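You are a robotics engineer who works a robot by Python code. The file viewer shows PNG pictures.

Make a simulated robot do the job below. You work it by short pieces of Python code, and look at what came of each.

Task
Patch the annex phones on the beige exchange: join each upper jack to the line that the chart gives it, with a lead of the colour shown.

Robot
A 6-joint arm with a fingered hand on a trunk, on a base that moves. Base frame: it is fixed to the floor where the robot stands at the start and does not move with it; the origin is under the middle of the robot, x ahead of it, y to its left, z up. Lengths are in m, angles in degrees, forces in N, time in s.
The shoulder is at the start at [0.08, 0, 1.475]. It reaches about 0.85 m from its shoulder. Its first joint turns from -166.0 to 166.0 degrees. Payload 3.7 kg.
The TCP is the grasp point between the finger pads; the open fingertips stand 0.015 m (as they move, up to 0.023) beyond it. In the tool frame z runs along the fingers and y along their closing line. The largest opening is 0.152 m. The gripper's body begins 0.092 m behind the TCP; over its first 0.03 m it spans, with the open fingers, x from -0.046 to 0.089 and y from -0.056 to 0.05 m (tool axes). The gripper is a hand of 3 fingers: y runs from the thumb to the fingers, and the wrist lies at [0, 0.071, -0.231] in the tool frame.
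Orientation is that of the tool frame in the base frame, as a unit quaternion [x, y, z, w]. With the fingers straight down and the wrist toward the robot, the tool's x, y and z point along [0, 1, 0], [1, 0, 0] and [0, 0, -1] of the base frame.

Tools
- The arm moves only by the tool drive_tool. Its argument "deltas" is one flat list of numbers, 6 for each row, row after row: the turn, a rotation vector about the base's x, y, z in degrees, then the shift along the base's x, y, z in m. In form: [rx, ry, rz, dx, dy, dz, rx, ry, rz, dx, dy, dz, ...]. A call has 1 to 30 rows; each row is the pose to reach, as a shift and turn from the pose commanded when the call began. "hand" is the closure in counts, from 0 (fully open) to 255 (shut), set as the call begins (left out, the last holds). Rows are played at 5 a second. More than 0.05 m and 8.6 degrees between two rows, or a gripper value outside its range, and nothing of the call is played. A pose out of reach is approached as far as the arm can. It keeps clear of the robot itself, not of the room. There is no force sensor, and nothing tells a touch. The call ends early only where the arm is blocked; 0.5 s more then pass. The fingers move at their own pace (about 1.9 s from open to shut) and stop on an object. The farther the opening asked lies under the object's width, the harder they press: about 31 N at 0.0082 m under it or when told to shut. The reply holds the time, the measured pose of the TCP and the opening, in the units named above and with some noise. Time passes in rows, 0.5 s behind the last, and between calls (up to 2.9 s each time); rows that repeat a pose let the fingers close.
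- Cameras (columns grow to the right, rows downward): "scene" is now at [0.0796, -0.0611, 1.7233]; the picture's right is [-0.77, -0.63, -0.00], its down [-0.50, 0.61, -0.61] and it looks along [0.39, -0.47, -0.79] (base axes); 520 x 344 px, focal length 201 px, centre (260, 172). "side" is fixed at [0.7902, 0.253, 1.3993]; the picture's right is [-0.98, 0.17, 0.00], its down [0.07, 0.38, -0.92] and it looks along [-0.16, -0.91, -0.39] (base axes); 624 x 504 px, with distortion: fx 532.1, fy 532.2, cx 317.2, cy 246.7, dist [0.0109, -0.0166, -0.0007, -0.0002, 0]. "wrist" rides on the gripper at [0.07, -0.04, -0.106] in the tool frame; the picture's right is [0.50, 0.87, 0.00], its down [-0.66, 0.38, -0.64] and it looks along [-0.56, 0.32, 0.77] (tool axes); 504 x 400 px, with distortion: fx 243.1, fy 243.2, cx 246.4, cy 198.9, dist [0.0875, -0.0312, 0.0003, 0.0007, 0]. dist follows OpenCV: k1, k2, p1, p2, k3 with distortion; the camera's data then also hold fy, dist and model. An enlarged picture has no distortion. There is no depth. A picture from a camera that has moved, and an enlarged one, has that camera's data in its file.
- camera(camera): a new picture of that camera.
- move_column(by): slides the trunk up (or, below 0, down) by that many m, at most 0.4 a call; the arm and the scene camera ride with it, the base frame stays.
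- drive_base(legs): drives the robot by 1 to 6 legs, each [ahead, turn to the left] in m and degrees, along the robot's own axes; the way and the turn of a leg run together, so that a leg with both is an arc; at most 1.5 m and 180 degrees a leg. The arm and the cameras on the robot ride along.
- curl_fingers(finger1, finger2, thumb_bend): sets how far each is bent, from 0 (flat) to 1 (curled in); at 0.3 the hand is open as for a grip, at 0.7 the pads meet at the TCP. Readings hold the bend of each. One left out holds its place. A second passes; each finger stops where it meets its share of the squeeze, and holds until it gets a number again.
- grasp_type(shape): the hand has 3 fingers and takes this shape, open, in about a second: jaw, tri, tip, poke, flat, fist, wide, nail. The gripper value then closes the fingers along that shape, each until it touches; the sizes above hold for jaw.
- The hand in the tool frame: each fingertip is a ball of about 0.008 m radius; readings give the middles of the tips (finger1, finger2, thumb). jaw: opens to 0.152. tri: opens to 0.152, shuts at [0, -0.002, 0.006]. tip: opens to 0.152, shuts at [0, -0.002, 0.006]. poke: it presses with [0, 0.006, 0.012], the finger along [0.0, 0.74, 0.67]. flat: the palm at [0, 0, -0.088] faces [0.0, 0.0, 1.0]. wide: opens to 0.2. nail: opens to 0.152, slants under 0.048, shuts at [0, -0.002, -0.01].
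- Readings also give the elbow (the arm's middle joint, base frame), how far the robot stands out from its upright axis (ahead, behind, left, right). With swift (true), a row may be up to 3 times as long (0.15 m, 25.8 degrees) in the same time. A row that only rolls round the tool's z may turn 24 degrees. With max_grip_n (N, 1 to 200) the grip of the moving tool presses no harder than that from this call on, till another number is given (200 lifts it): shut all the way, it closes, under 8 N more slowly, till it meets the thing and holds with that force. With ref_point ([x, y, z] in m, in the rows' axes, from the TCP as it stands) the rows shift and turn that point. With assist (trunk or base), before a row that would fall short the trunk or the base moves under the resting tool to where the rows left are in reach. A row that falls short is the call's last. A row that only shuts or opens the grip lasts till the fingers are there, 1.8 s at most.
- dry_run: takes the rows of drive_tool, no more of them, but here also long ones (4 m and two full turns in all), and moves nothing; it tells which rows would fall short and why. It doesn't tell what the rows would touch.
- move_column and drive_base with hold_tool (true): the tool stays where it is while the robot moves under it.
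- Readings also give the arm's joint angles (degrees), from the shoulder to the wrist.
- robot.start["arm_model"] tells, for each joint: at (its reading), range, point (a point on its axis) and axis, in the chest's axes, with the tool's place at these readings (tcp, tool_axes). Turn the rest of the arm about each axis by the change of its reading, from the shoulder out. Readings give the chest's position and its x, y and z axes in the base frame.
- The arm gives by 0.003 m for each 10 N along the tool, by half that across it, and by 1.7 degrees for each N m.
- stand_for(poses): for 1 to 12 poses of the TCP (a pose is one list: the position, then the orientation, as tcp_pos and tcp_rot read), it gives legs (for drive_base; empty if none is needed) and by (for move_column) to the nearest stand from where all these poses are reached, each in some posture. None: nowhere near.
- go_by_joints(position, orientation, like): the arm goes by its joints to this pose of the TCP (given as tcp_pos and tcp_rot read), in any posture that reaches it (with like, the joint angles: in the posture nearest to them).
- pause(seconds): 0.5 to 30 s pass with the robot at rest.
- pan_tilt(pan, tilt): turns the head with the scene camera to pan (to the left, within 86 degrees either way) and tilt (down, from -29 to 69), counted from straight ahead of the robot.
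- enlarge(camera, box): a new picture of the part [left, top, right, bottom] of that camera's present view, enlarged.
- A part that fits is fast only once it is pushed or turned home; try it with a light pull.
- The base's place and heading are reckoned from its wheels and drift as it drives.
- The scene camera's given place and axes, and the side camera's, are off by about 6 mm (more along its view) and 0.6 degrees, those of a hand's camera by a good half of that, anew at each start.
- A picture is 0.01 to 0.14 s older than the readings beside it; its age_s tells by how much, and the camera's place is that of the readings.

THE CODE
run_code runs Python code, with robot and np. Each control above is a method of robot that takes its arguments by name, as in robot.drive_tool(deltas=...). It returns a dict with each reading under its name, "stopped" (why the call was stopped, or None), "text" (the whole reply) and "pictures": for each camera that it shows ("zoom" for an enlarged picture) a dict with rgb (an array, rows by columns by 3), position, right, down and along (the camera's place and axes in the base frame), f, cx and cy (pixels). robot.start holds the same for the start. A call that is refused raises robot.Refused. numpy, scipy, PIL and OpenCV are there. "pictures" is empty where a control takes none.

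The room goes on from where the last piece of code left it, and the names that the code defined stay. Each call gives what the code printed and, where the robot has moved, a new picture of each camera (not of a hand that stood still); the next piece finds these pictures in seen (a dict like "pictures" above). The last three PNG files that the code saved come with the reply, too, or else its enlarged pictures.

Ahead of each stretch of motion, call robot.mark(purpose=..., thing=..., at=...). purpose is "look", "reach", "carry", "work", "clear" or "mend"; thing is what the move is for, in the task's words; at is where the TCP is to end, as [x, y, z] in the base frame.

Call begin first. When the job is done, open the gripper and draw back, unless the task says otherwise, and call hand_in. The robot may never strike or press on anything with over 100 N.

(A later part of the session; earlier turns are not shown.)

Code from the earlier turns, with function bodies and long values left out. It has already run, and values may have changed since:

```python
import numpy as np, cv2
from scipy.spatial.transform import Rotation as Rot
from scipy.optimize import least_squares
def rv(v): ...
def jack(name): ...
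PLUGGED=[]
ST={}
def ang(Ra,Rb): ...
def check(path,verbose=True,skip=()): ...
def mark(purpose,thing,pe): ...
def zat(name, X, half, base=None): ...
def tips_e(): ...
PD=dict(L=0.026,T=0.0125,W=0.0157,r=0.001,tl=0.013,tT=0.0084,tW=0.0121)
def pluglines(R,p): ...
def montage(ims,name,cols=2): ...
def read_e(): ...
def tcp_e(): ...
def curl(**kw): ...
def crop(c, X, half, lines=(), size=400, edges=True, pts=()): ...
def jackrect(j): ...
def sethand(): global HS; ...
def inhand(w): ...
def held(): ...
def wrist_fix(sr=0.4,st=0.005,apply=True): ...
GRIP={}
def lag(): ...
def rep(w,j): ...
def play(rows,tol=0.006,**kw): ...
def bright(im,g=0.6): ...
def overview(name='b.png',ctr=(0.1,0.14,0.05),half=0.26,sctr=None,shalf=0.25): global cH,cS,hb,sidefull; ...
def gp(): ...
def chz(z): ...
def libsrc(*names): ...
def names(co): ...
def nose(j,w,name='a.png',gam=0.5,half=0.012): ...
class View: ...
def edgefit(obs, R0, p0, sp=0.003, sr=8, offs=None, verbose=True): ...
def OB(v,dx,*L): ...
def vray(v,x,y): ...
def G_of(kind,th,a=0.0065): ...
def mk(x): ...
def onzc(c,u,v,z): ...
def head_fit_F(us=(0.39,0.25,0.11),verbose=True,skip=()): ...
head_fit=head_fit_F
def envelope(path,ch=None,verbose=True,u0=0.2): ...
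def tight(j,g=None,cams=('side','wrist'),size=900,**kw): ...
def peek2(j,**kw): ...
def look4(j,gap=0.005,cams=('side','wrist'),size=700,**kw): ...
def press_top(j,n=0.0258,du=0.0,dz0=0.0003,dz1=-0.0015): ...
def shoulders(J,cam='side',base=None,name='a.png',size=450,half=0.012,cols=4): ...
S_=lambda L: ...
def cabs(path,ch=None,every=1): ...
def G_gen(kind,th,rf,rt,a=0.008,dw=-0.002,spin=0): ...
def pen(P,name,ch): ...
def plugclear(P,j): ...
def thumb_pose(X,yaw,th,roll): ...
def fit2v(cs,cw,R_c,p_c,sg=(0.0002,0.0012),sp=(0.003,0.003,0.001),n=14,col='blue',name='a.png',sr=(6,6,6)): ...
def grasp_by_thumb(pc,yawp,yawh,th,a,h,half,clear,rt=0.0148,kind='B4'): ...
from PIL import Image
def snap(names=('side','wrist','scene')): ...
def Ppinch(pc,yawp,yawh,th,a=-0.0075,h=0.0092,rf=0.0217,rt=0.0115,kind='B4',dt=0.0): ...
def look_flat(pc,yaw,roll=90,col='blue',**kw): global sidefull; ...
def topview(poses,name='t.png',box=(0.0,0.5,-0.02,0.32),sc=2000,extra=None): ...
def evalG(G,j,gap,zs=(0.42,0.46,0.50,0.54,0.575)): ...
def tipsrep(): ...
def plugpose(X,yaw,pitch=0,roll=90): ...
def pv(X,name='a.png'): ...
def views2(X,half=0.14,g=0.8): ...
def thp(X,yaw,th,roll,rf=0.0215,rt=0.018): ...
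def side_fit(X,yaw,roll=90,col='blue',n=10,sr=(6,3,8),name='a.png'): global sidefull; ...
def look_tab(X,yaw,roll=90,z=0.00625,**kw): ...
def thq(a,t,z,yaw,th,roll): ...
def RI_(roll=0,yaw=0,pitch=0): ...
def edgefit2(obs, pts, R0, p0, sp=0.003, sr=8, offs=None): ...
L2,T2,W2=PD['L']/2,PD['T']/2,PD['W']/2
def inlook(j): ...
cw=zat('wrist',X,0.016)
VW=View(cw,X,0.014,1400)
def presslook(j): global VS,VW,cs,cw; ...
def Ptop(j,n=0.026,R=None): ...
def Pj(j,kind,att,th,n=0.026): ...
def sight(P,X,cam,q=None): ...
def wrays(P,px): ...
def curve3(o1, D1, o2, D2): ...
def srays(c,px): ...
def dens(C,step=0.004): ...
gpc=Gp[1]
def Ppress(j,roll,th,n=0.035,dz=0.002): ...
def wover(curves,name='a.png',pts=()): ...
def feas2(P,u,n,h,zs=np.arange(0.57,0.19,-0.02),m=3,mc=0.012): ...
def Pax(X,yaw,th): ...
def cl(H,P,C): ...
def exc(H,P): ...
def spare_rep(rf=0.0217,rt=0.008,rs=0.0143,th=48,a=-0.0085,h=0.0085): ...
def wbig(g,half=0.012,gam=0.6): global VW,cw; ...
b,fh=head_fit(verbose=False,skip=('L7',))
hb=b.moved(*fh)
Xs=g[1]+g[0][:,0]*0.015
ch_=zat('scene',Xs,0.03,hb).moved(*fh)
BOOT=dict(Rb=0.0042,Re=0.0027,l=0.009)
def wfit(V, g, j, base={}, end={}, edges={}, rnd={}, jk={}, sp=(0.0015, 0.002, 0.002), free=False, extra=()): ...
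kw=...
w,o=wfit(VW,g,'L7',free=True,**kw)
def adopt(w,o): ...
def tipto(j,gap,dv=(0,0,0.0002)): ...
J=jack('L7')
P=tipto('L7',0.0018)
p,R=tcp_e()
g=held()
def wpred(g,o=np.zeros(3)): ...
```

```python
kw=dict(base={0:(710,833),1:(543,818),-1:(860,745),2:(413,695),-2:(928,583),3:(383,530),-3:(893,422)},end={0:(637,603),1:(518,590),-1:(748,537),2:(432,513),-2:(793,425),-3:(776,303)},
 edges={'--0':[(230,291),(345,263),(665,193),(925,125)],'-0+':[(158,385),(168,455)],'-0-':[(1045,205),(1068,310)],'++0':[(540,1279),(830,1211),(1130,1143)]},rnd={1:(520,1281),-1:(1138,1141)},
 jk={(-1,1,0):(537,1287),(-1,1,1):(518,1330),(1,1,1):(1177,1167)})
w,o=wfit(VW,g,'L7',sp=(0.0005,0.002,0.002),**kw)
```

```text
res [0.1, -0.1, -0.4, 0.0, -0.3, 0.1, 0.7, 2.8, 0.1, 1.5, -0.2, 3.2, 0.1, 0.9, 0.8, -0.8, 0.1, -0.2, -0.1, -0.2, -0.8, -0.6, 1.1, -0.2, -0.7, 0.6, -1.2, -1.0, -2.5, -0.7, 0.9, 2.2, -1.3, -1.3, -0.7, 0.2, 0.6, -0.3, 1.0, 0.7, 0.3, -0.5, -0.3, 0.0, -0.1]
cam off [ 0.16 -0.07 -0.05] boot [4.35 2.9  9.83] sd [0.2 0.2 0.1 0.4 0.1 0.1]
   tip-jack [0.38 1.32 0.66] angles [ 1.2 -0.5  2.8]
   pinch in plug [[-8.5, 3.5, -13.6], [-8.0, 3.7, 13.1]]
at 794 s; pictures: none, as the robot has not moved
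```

```python
adopt(w,o)
def slidein(j,to=-0.0095,dv=(0,0,0.0002),dz=0.0003):
    P0=tipto(j,0,dv); p,R=tcp_e(); e=P0[0]-p; n0=read_e()[0][1]-p[1]
    play([(p+[e[0],0.3*e[1],e[2]],R),(p+e,R),(p+e+[0,-0.004,0.4*dz],R)],tol=0.012); lag()
    d=read_e()[0][1]-tcp_e()[0][1]-n0; print('held back mm',round(d*1e3,1))
    if d>0.0026: return False
    play([(p+e+[0,-0.007,0.8*dz],R),(p+e+[0,to,dz],R)],tol=0.012); lag(); return True
print(slidein('L7')); w=inlook('L7')
```

```text
lag mm [-0.1  1.3  1.1] rot [ 0.4 -0.  -0.1] tips [[0.0184, 0.011, 0.008], [-0.0142, 0.0077, 0.0067], [-0.0002, -0.0081, 0.0068]]
held back mm 1.0
lag mm [-0.1  4.5  1. ] rot [ 0.4  0.  -0.2] tips [[0.0184, 0.011, 0.008], [-0.0142, 0.0077, 0.0067], [-0.0002, -0.0081, 0.0068]]
True
face: n 7 inl 7 med 0.87 rot [0.01 0.02 0.1 ] shift mm [-0.71  0.39  0.39]
   tip-jack [-0.44 -4.64  0.86] angles [ 1.2 -0.4  2.8]
actual-cmd [-0.5   4.84  0.37]
at 796 s; pictures: scene, wrist, side, a.png
```

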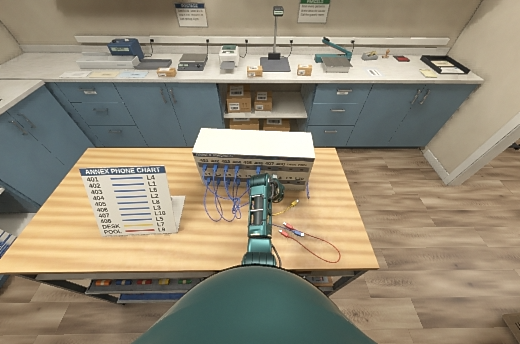

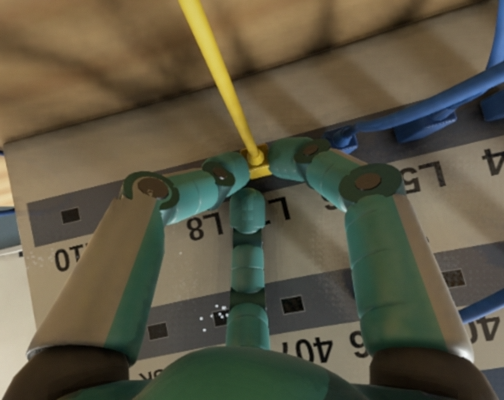

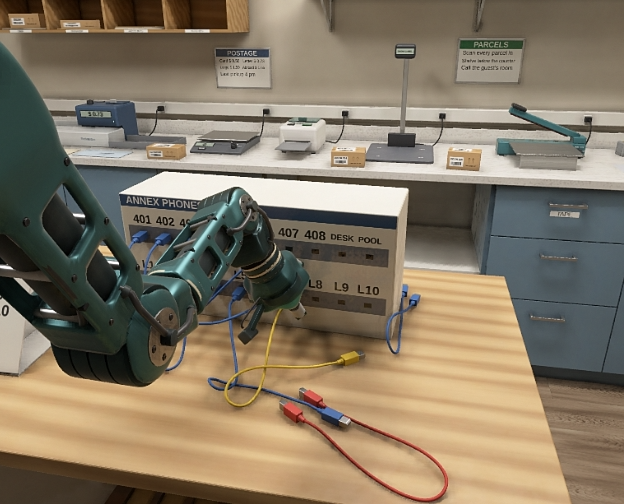

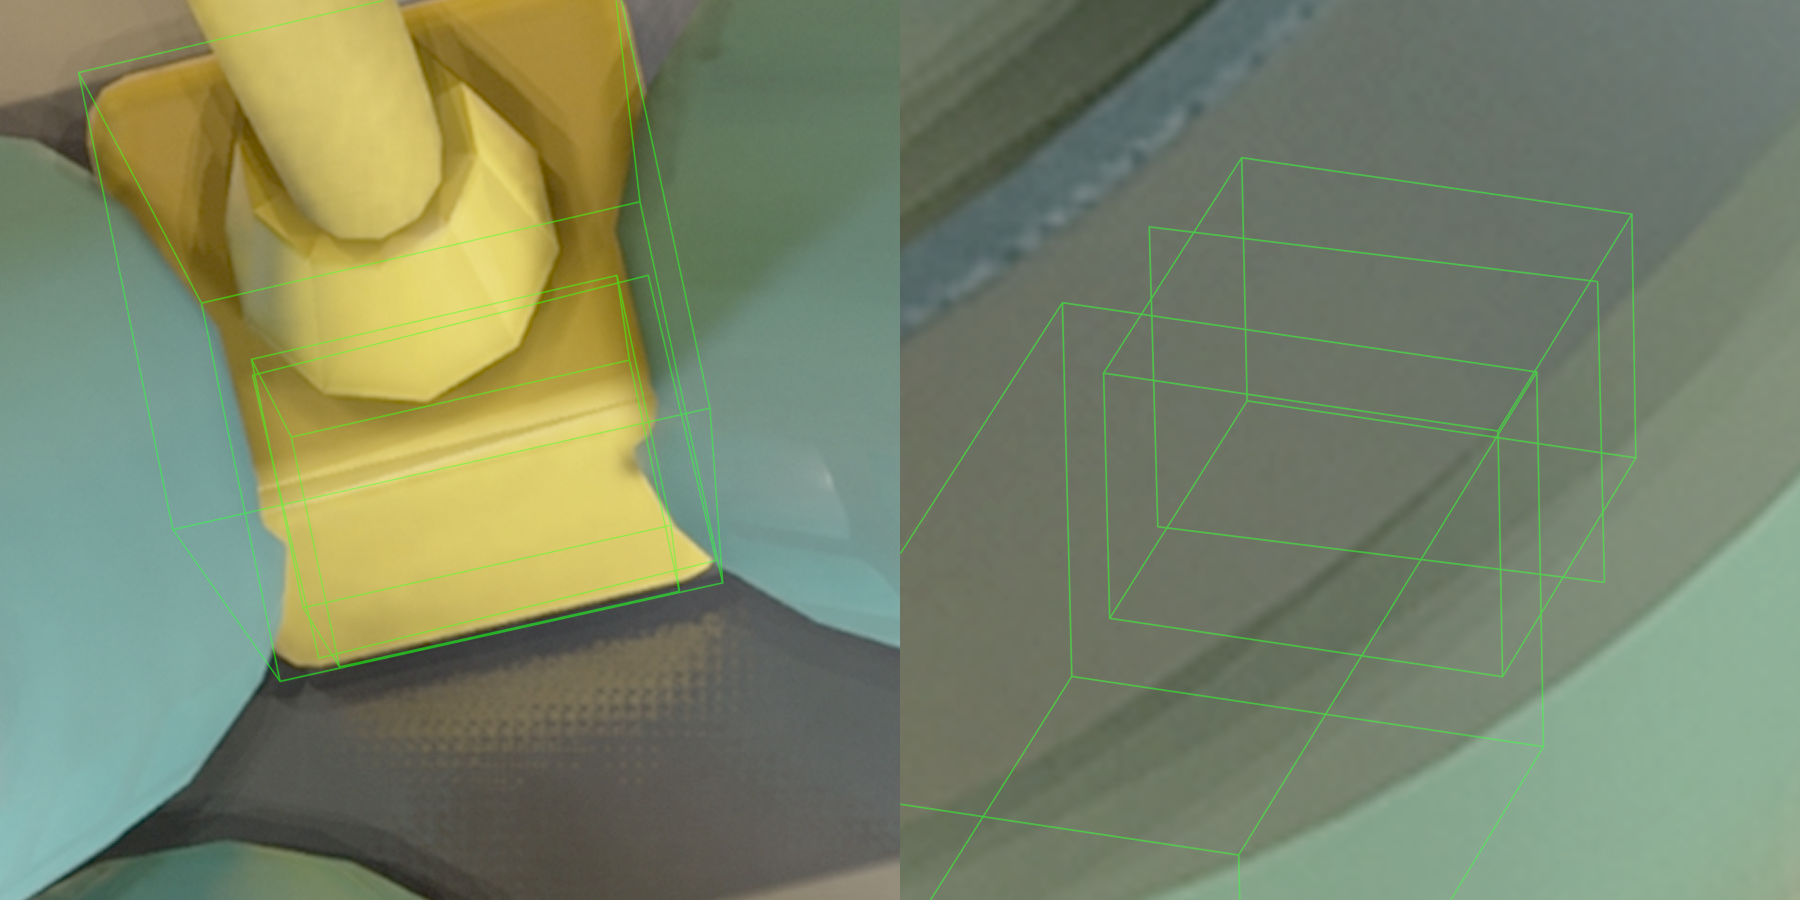

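```python
p,R=tcp_e()
play([(p+[0.0004,-0.0015,-0.0003],R),(p+[0.0006,-0.004,-0.0004],R)],tol=0.012); lag(); w=inlook('L7')
```

```text
lag mm [-0.6  7.   0.8] rot [ 0.5  0.5 -0.4] tips [[0.0184, 0.011, 0.008], [-0.0142, 0.0077, 0.0067], [0.0, -0.0078, 0.0065]]
face: n 6 inl 6 med 0.65 rot [ 0.01  0.56 -0.06] shift mm [-0.73  0.01  0.32]
   tip-jack [-0.52 -6.43  0.43] angles [ 0.7 -0.6  2.8]
actual-cmd [-0.98  7.07  0.41]
at 797 s; pictures: scene, wrist, side, a.png
```

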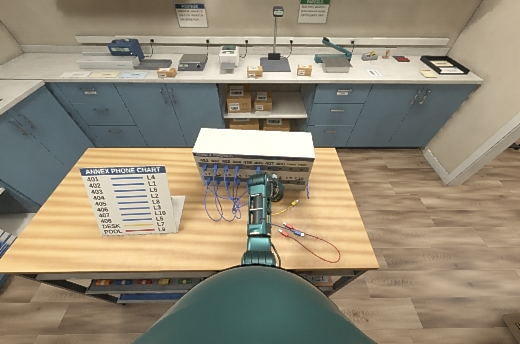

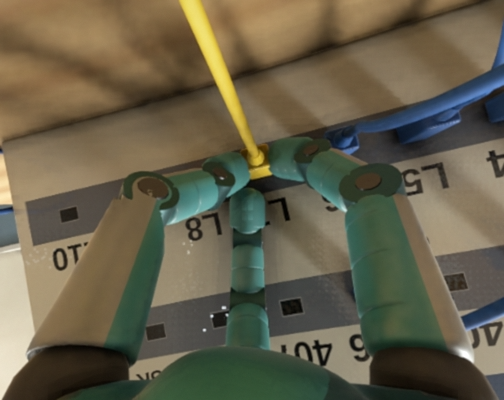

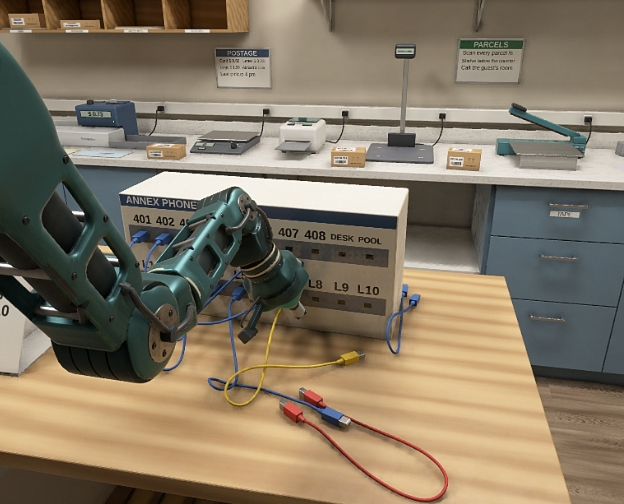

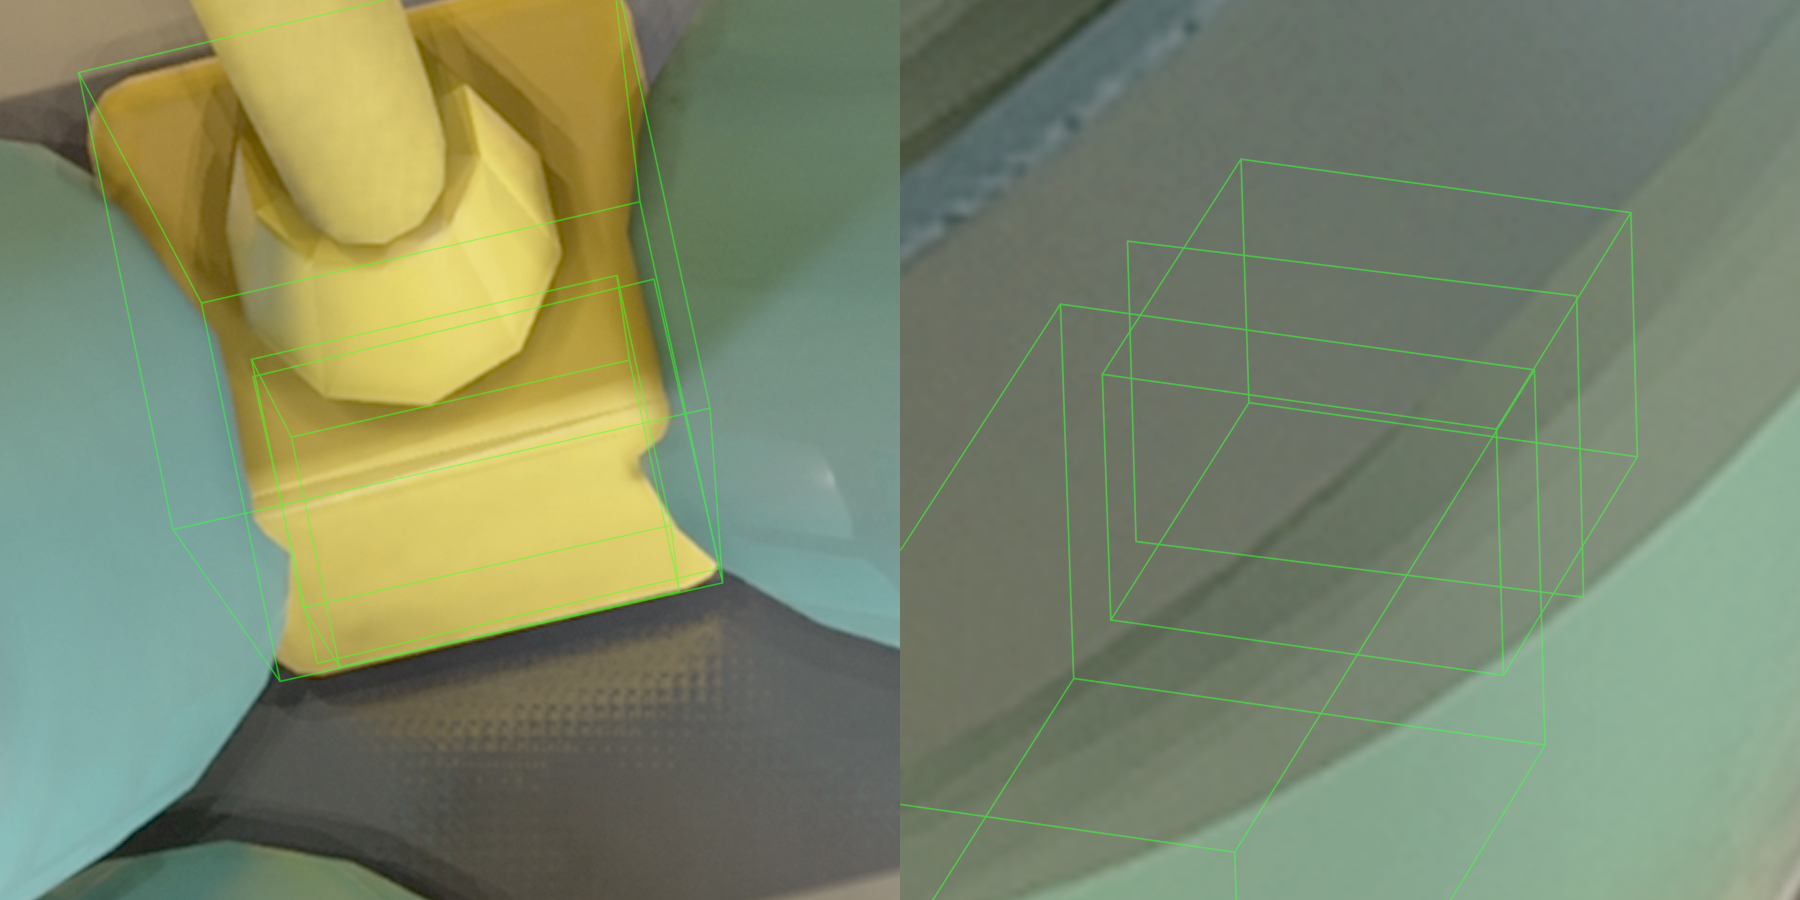

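```python
def gobehind(j,n=0.0435,dz=0.0005,th=48,ease=None,f=0.612):
    p,R=tcp_e(); l=(ST['act'][0]-p)[1] if ease is None else ease
    play([(p+[0,l-0.0012,0],R)],tol=0.012); ST['cmd']=(tcp_e()[0],R)
    curl(finger1=f,thumb_bend=0.665); sethand(); wrist_fix(sr=0.25,st=0.003)
    p,R=tcp_e(); roll=min(np.arange(-20,31,1),key=lambda r:ang(Ppress(j,r,th)[1],R)); P=Ppress(j,roll,th,n=n,dz=dz); print('roll',roll,'turn',round(ang(P[1],R),1),'gp now',((p+R@gpc-jack(j))*1e3).round(1))
    a=p+R@gpc; b=P[0]+P[1]@gpc; v=Rot.from_matrix(P[1]@R.T).as_rotvec(); rows=[]
    for s,k in ((0.45,0.15),(0.85,0.6),(1,1)): Rs=rv(v*k)@R; rows.append((a+(b-a)*np.array([k,s,k])-Rs@gpc,Rs))
    ok,_=check(rows)
    if not ok: raise RuntimeError('not ok')
    mark('work',ST['what']+': press home in '+j,Ppress(j,roll,th,n=0.035)[0]); play(rows); lag()
gobehind('L7')
w=look4('L7',gap=0.0062,size=900)
p,R=tcp_e(); print('gp-jack',((p+R@gpc-jack('L7'))*1e3).round(1))
```

```text
face: n 7 inl 7 med 0.58 rot [-0.02  0.44 -0.19] shift mm [-0.24  0.73 -0.04]
roll 15 turn 2.4 gp now [-5.8 28.   3.1]
ok qmin [  1.  19.  82. -25. -85. -38.] qmax [  1.  21.  84. -24. -85. -36.] end [  1.  19.  84. -24. -85. -38.] jump 2.1 {'table': 50, 'exch': 13, 'chart': 306, 'plugs': 8}
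lag mm [-0.8 -0.7  1. ] rot [-0.1 -0.1 -0. ] tips [[0.0215, 0.0117, 0.0065], [-0.0142, 0.0077, 0.0067], [0.0002, -0.0154, 0.0064]]
face: n 9 inl 9 med 0.34 rot [-0.1  -0.15  0.02] shift mm [-0.75 -0.02  0.27]
score 45.1 n [46] med 0.11 offsets [[-0.0, -0.0, 0.0], [-0.0, -0.0, -0.0]]
   tip-jack [-0.18 -3.13  0.8 ] angles [ 0.2 -0.2  1.7]
   pinch in plug [[-23.6, 0.5, -21.2], [-23.2, -3.4, 13.1]]
   shoulder gap 9.56 rear-jack [-0.  36.9 -0.4]
gp-jack [-0.6 43.4  1. ]
at 799 s; pictures: scene, wrist, side, a.png
```

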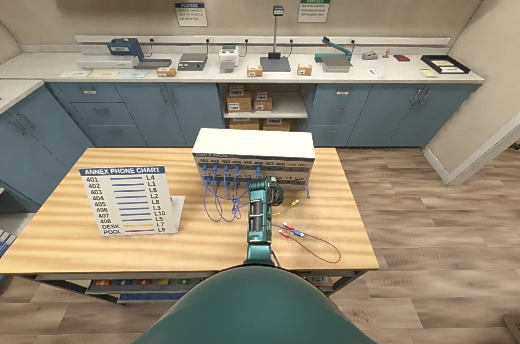

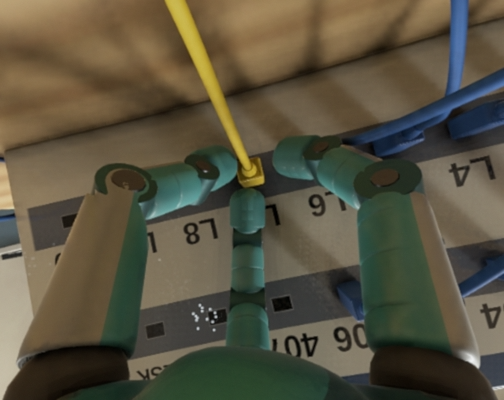

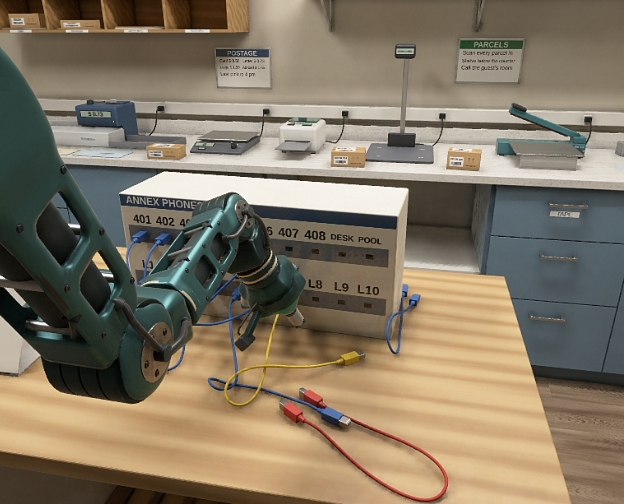

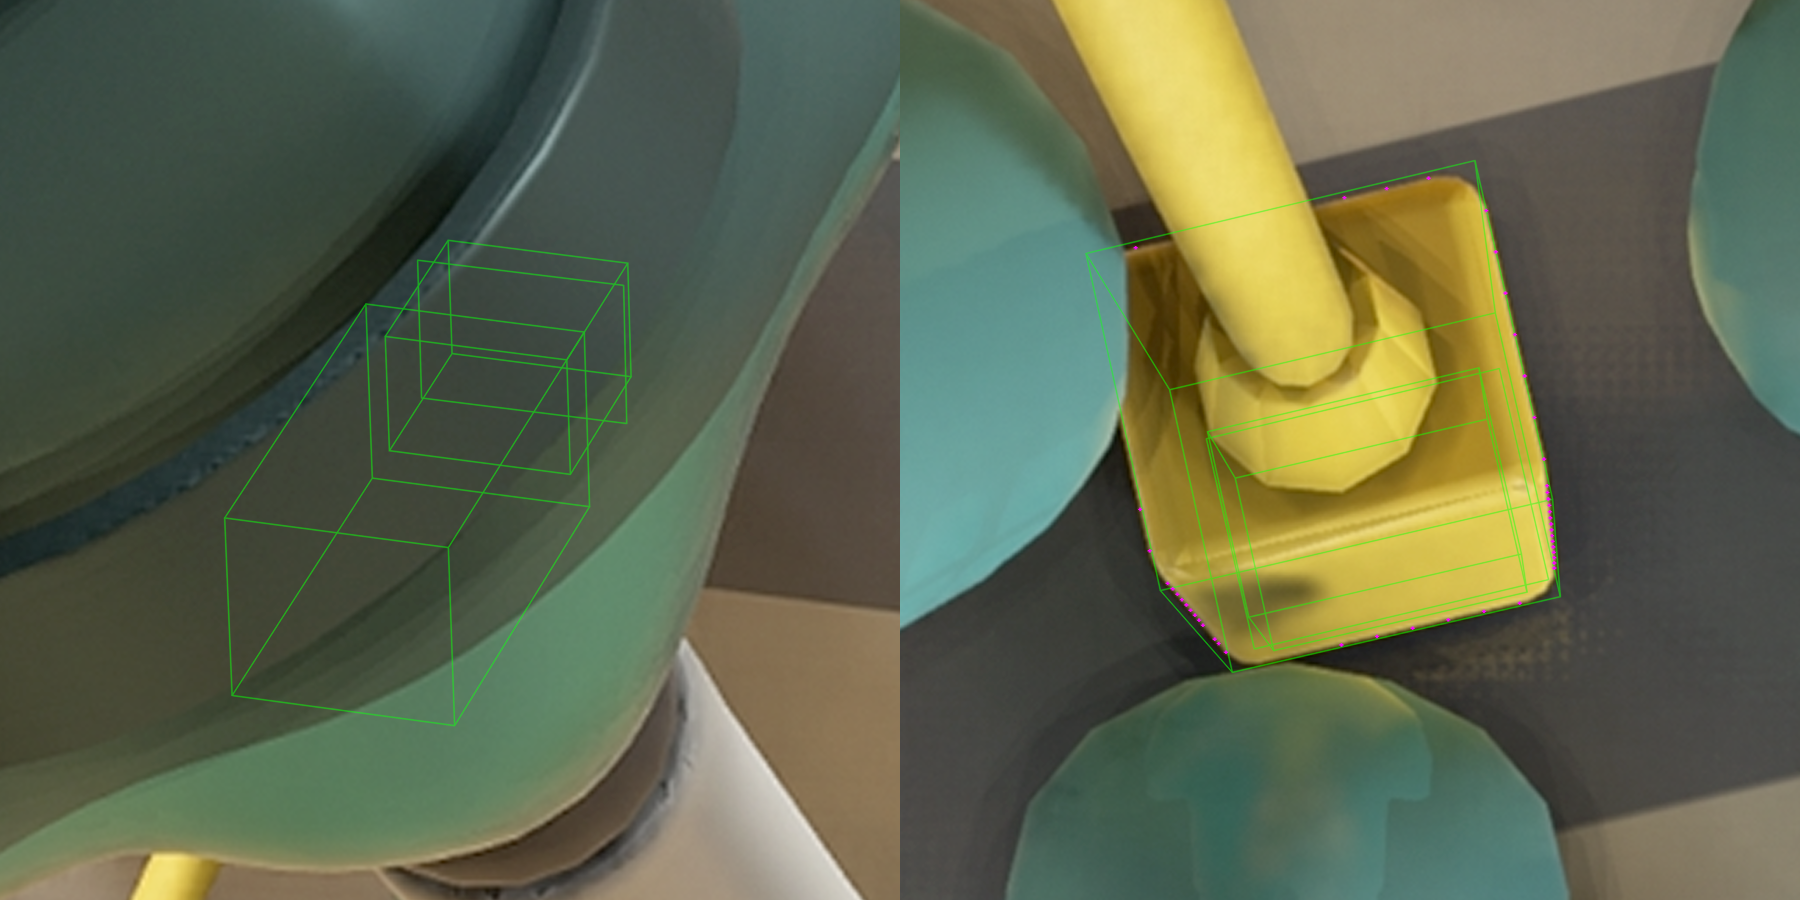

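```python
def presshome(j,n1=0.0262,z1=0.0028,u1=0.0003,n0=None,z0=None,steps=4):
    p,R=tcp_e(); a=p+R@gpc-jack(j)
    if n0 is not None:
        play([(p+[-a[0],n0-a[1],(a[2] if z0 is None else z0)-a[2]],R)]); p,R=tcp_e()
    curl(finger1=0.74,thumb_bend=0.70); tipsrep(); sethand()
    a=p+R@gpc-jack(j); e=np.array([u1,n1,z1])-a
    rows=[(p+e*[k,s,k],R) for s,k in ((0.25,0.15),(0.48,0.5),(0.68,0.8),(0.86,1),(1,1))]
    if not check(rows)[0]: raise RuntimeError('range')
    try: play(rows,tol=0.014)
    except RuntimeError as ex: print(ex)
    lag(); tipsrep(); presslook(j)
presshome('L7',n0=0.0455,z0=0.0008)
```

```text
[0.7, 0.66, 0.69] [[7.9, 4.7, 4.8], [-14.2, 7.7, 6.7], [-0.2, -8.2, 5.9]] apart 15.3
ok qmin [  1.  20.  79. -24. -85. -38.] qmax [  2.  23.  83. -24. -83. -38.] end [  2.  23.  79. -24. -83. -38.] jump 1.5 {'table': 55, 'exch': 4, 'chart': 306, 'plugs': 9}
lag mm [ 0.5 10.6 -1.5] rot [0.8 0.  0.1] tips [[0.0079, 0.0047, 0.0048], [-0.0142, 0.0077, 0.0067], [0.0007, -0.0117, 0.0082]]
[0.7, 0.66, 0.7] [[7.9, 4.7, 4.8], [-14.2, 7.7, 6.7], [0.7, -11.7, 8.2]] apart 18.2
face: n 6 inl 6 med 0.27 rot [0.42 0.04 0.02] shift mm [ 0.36 -0.28  1.86]
gp-jack [ 2.4 36.6  2.1] cmd [ 1.5 26.   2.7]
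at 803 s; pictures: scene, wrist, side, a.png
```

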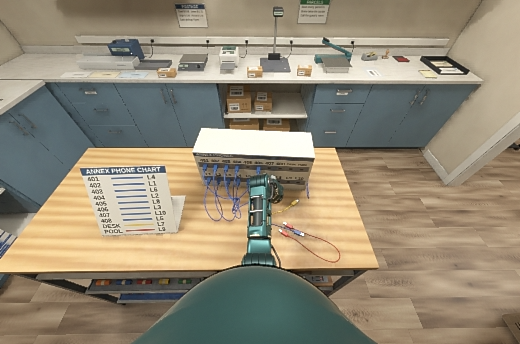

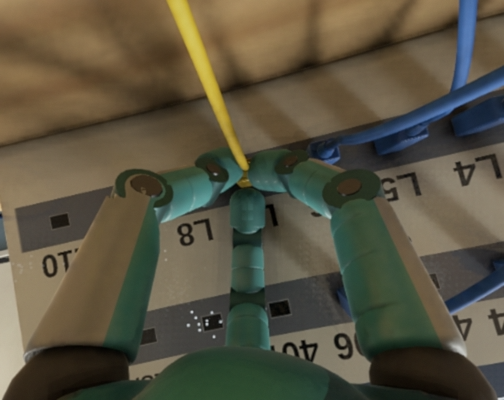

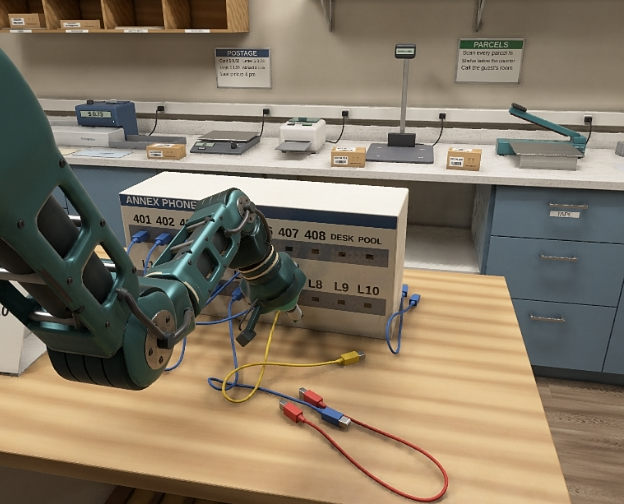

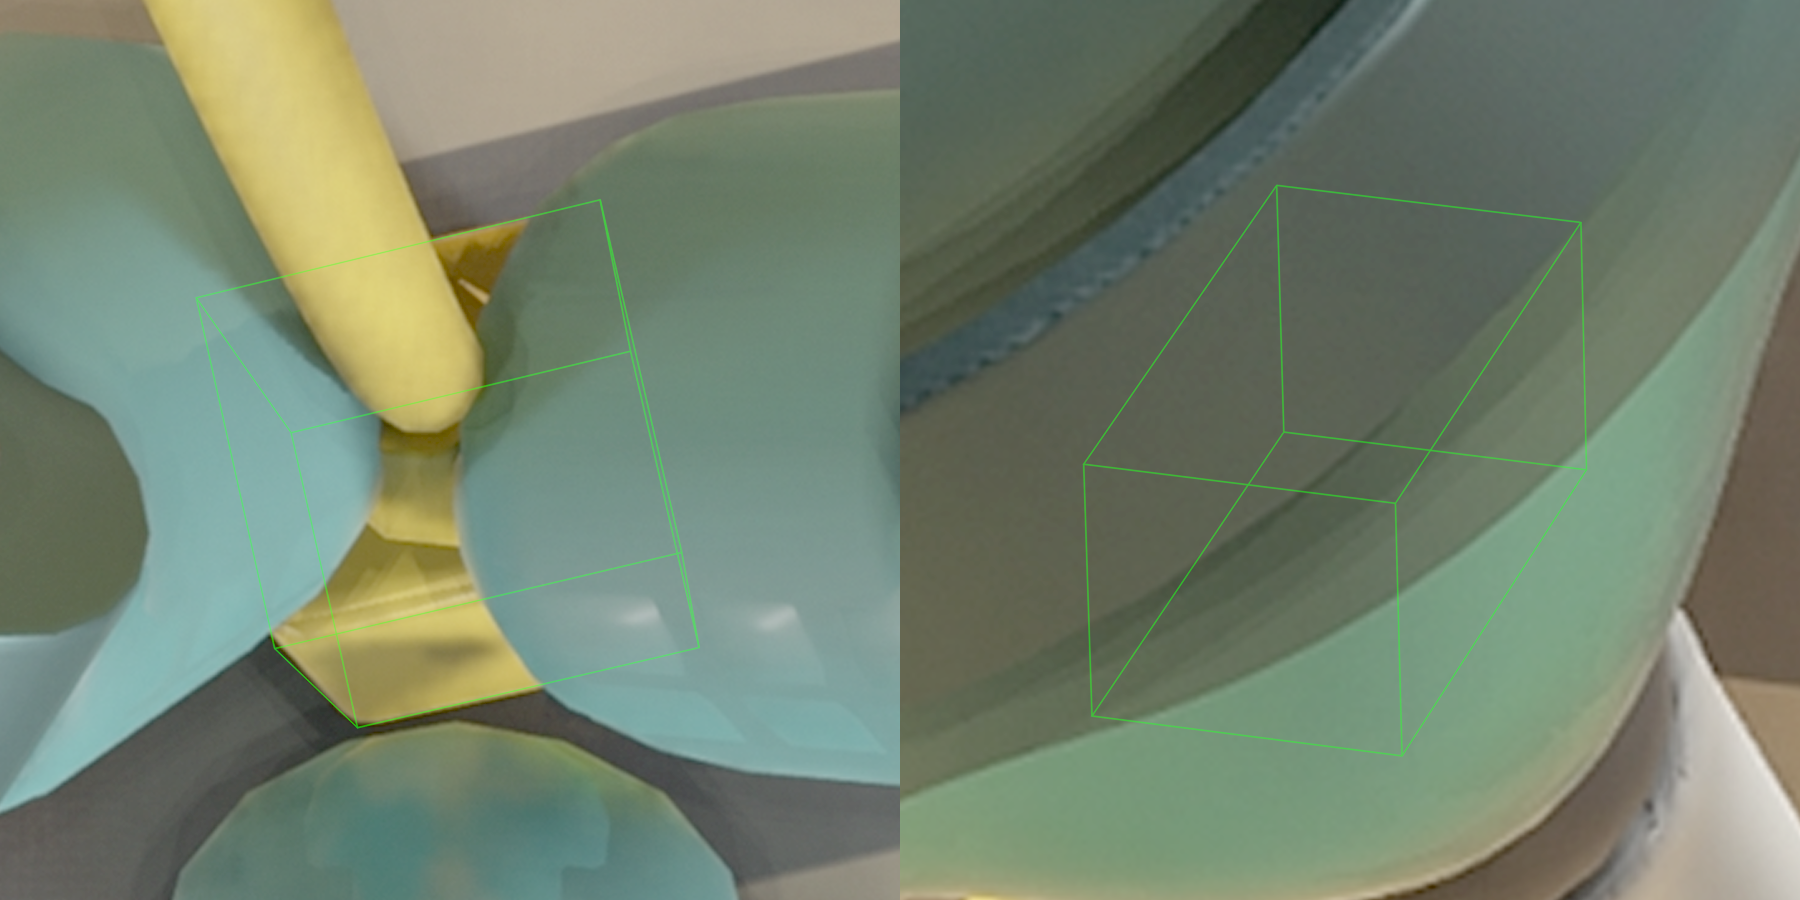

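```python
def letoff(j,extra=0.0008,f=0.615,th=0.655):
    p,R=tcp_e(); l=ST['act'][0]-p
    play([(p+l*[0.3,0.6,0.3],R),(p+l*[0.5,1,0.5]+[0,extra,0],R)],tol=0.014); lag()
    mark('clear',ST['what']+' in jack '+j,tcp_e()[0]+[-0.02,0.06,0.06])
    curl(finger1=f,thumb_bend=th); sethand()
    if j not in PLUGGED: PLUGGED.append(j)
letoff('L7'); w=look4('L7',gap=0.0003,size=700)
p,R=tcp_e()
rows=[(p+d,R) for d in np.array([(0,0.006,0.008),(-0.004,0.016,0.022),(-0.016,0.03,0.04),(-0.04,0.045,0.055),(-0.07,0.055,0.062)])]
print(check(rows)[0]); play(rows); lag(); f=wrist_fix(sr=0.3,st=0.004)
overview('b.png',ctr=(0.08,0.1,0.03),half=0.2,sctr=(0.06,0.08,0.03),shalf=0.17)
shoulders(['L7','L6','L5','L4'],cam='scene',base=hb,name='c.png')
```

```text
lag mm [-1.6  0.   0. ] rot [ 0.2  0.  -0.2] tips [[0.009, 0.0047, 0.0061], [-0.0142, 0.0077, 0.0067], [-0.0001, -0.0073, 0.0067]]
face: n 8 inl 8 med 0.61 rot [-0.01  0.03  0.12] shift mm [ 0.03 -0.73 -0.39]
score 46.5 n [48] med 0.14 offsets [[-0.0, 0.0, -0.0], [-0.1, -0.0, -0.1]]
   tip-jack [-0.23 -8.02  0.74] angles [ 0.4 -0.8  0.1]
   pinch in plug [[-22.1, 1.7, -23.6], [-22.2, -5.1, 14.1]]
   shoulder gap 4.68 rear-jack [ 0.3 32.   0.6]
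ok qmin [  1.  15.  86. -24. -96. -54.] qmax [ 12.  19. 105. -21. -86. -39.] end [ 12.  15. 105. -21. -96. -54.] jump 6.5 {'table': 58, 'exch': 20, 'chart': 309, 'plugs': 4}
True
lag mm [ 0.6 -1.1 -0.7] rot [ 0.2 -0.1 -0.1] tips [[0.0217, 0.0133, 0.0056], [-0.0142, 0.0077, 0.0067], [0.0001, -0.0184, 0.0064]]
face: n 15 inl 15 med 0.31 rot [ 0.02 -0.11 -0.13] shift mm [ 0.94 -0.41 -1.13]
face: n 71 inl 71 med 0.2 rot [-0.07 -0.1   0.15] shift mm [-1.36  5.76  1.71]
at 806 s; pictures: scene, wrist, side, a.png, b.png, c.png
```

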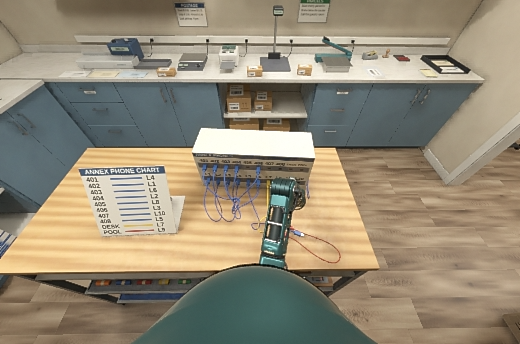

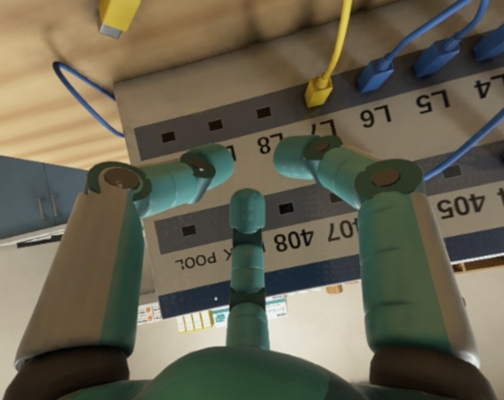

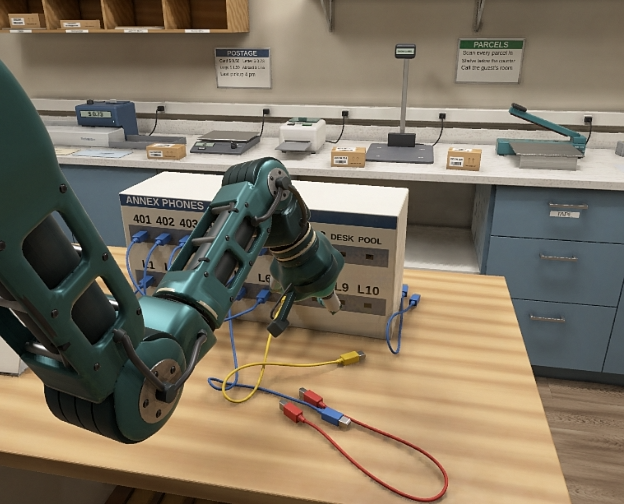

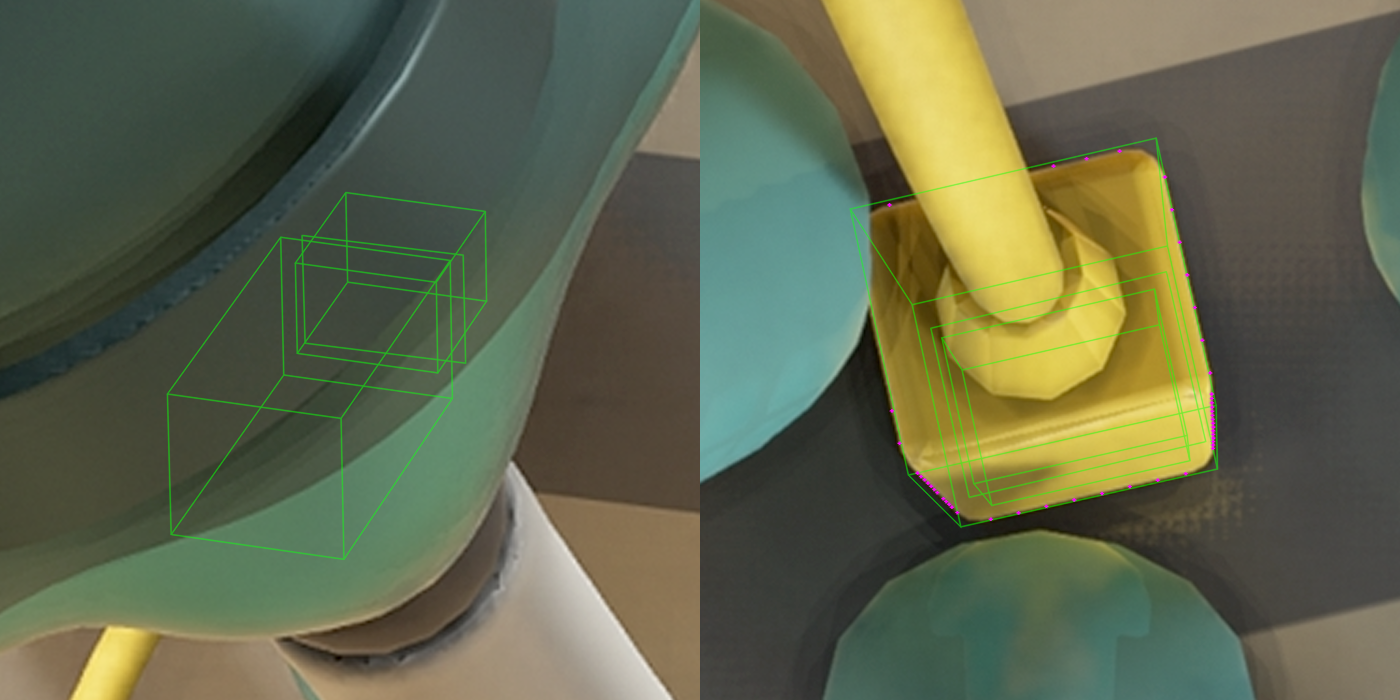

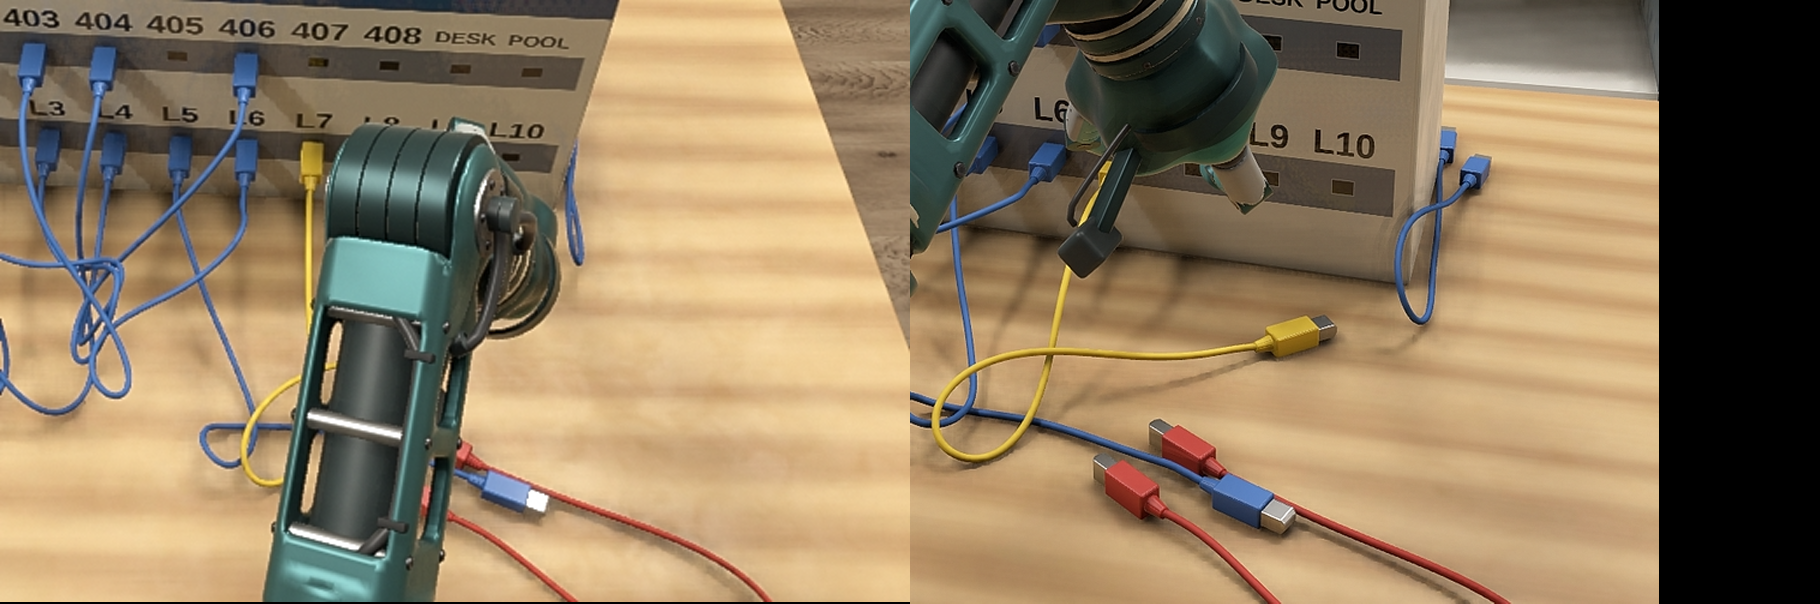

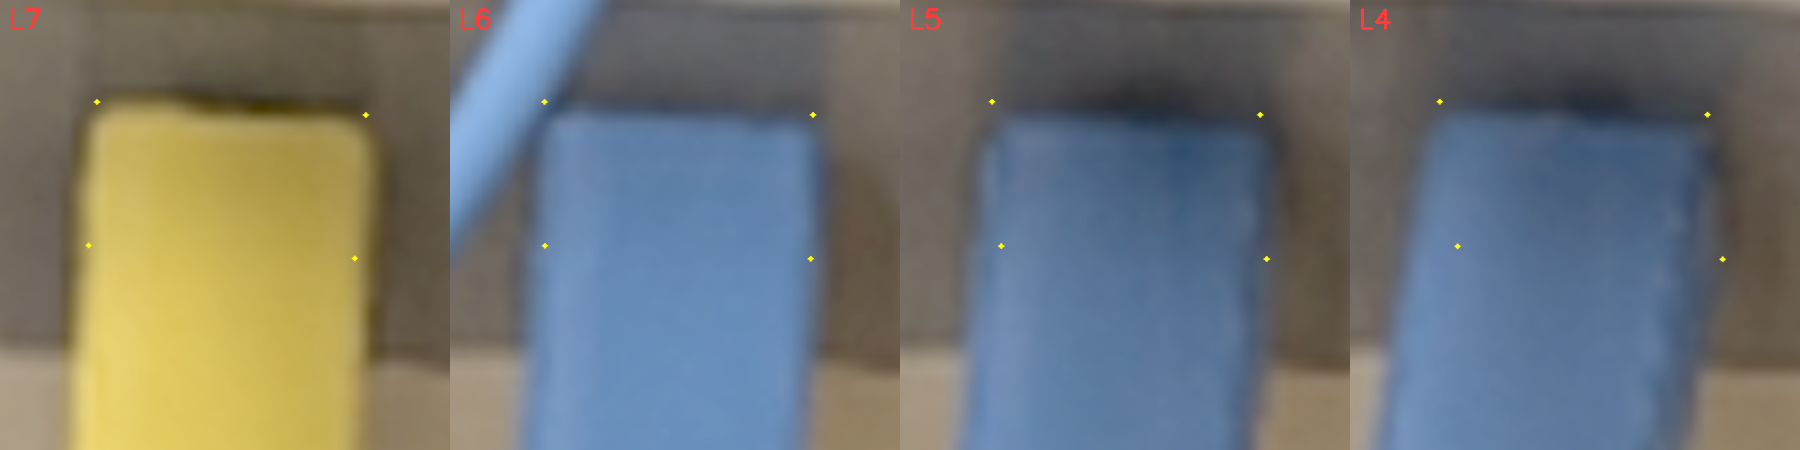

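```python
c,c2=views2(np.array([-0.02,-0.04,0.02]),0.09); wover([],'c.png')
```

```text
at 806 s; pictures: a.png, b.png, c.png
```

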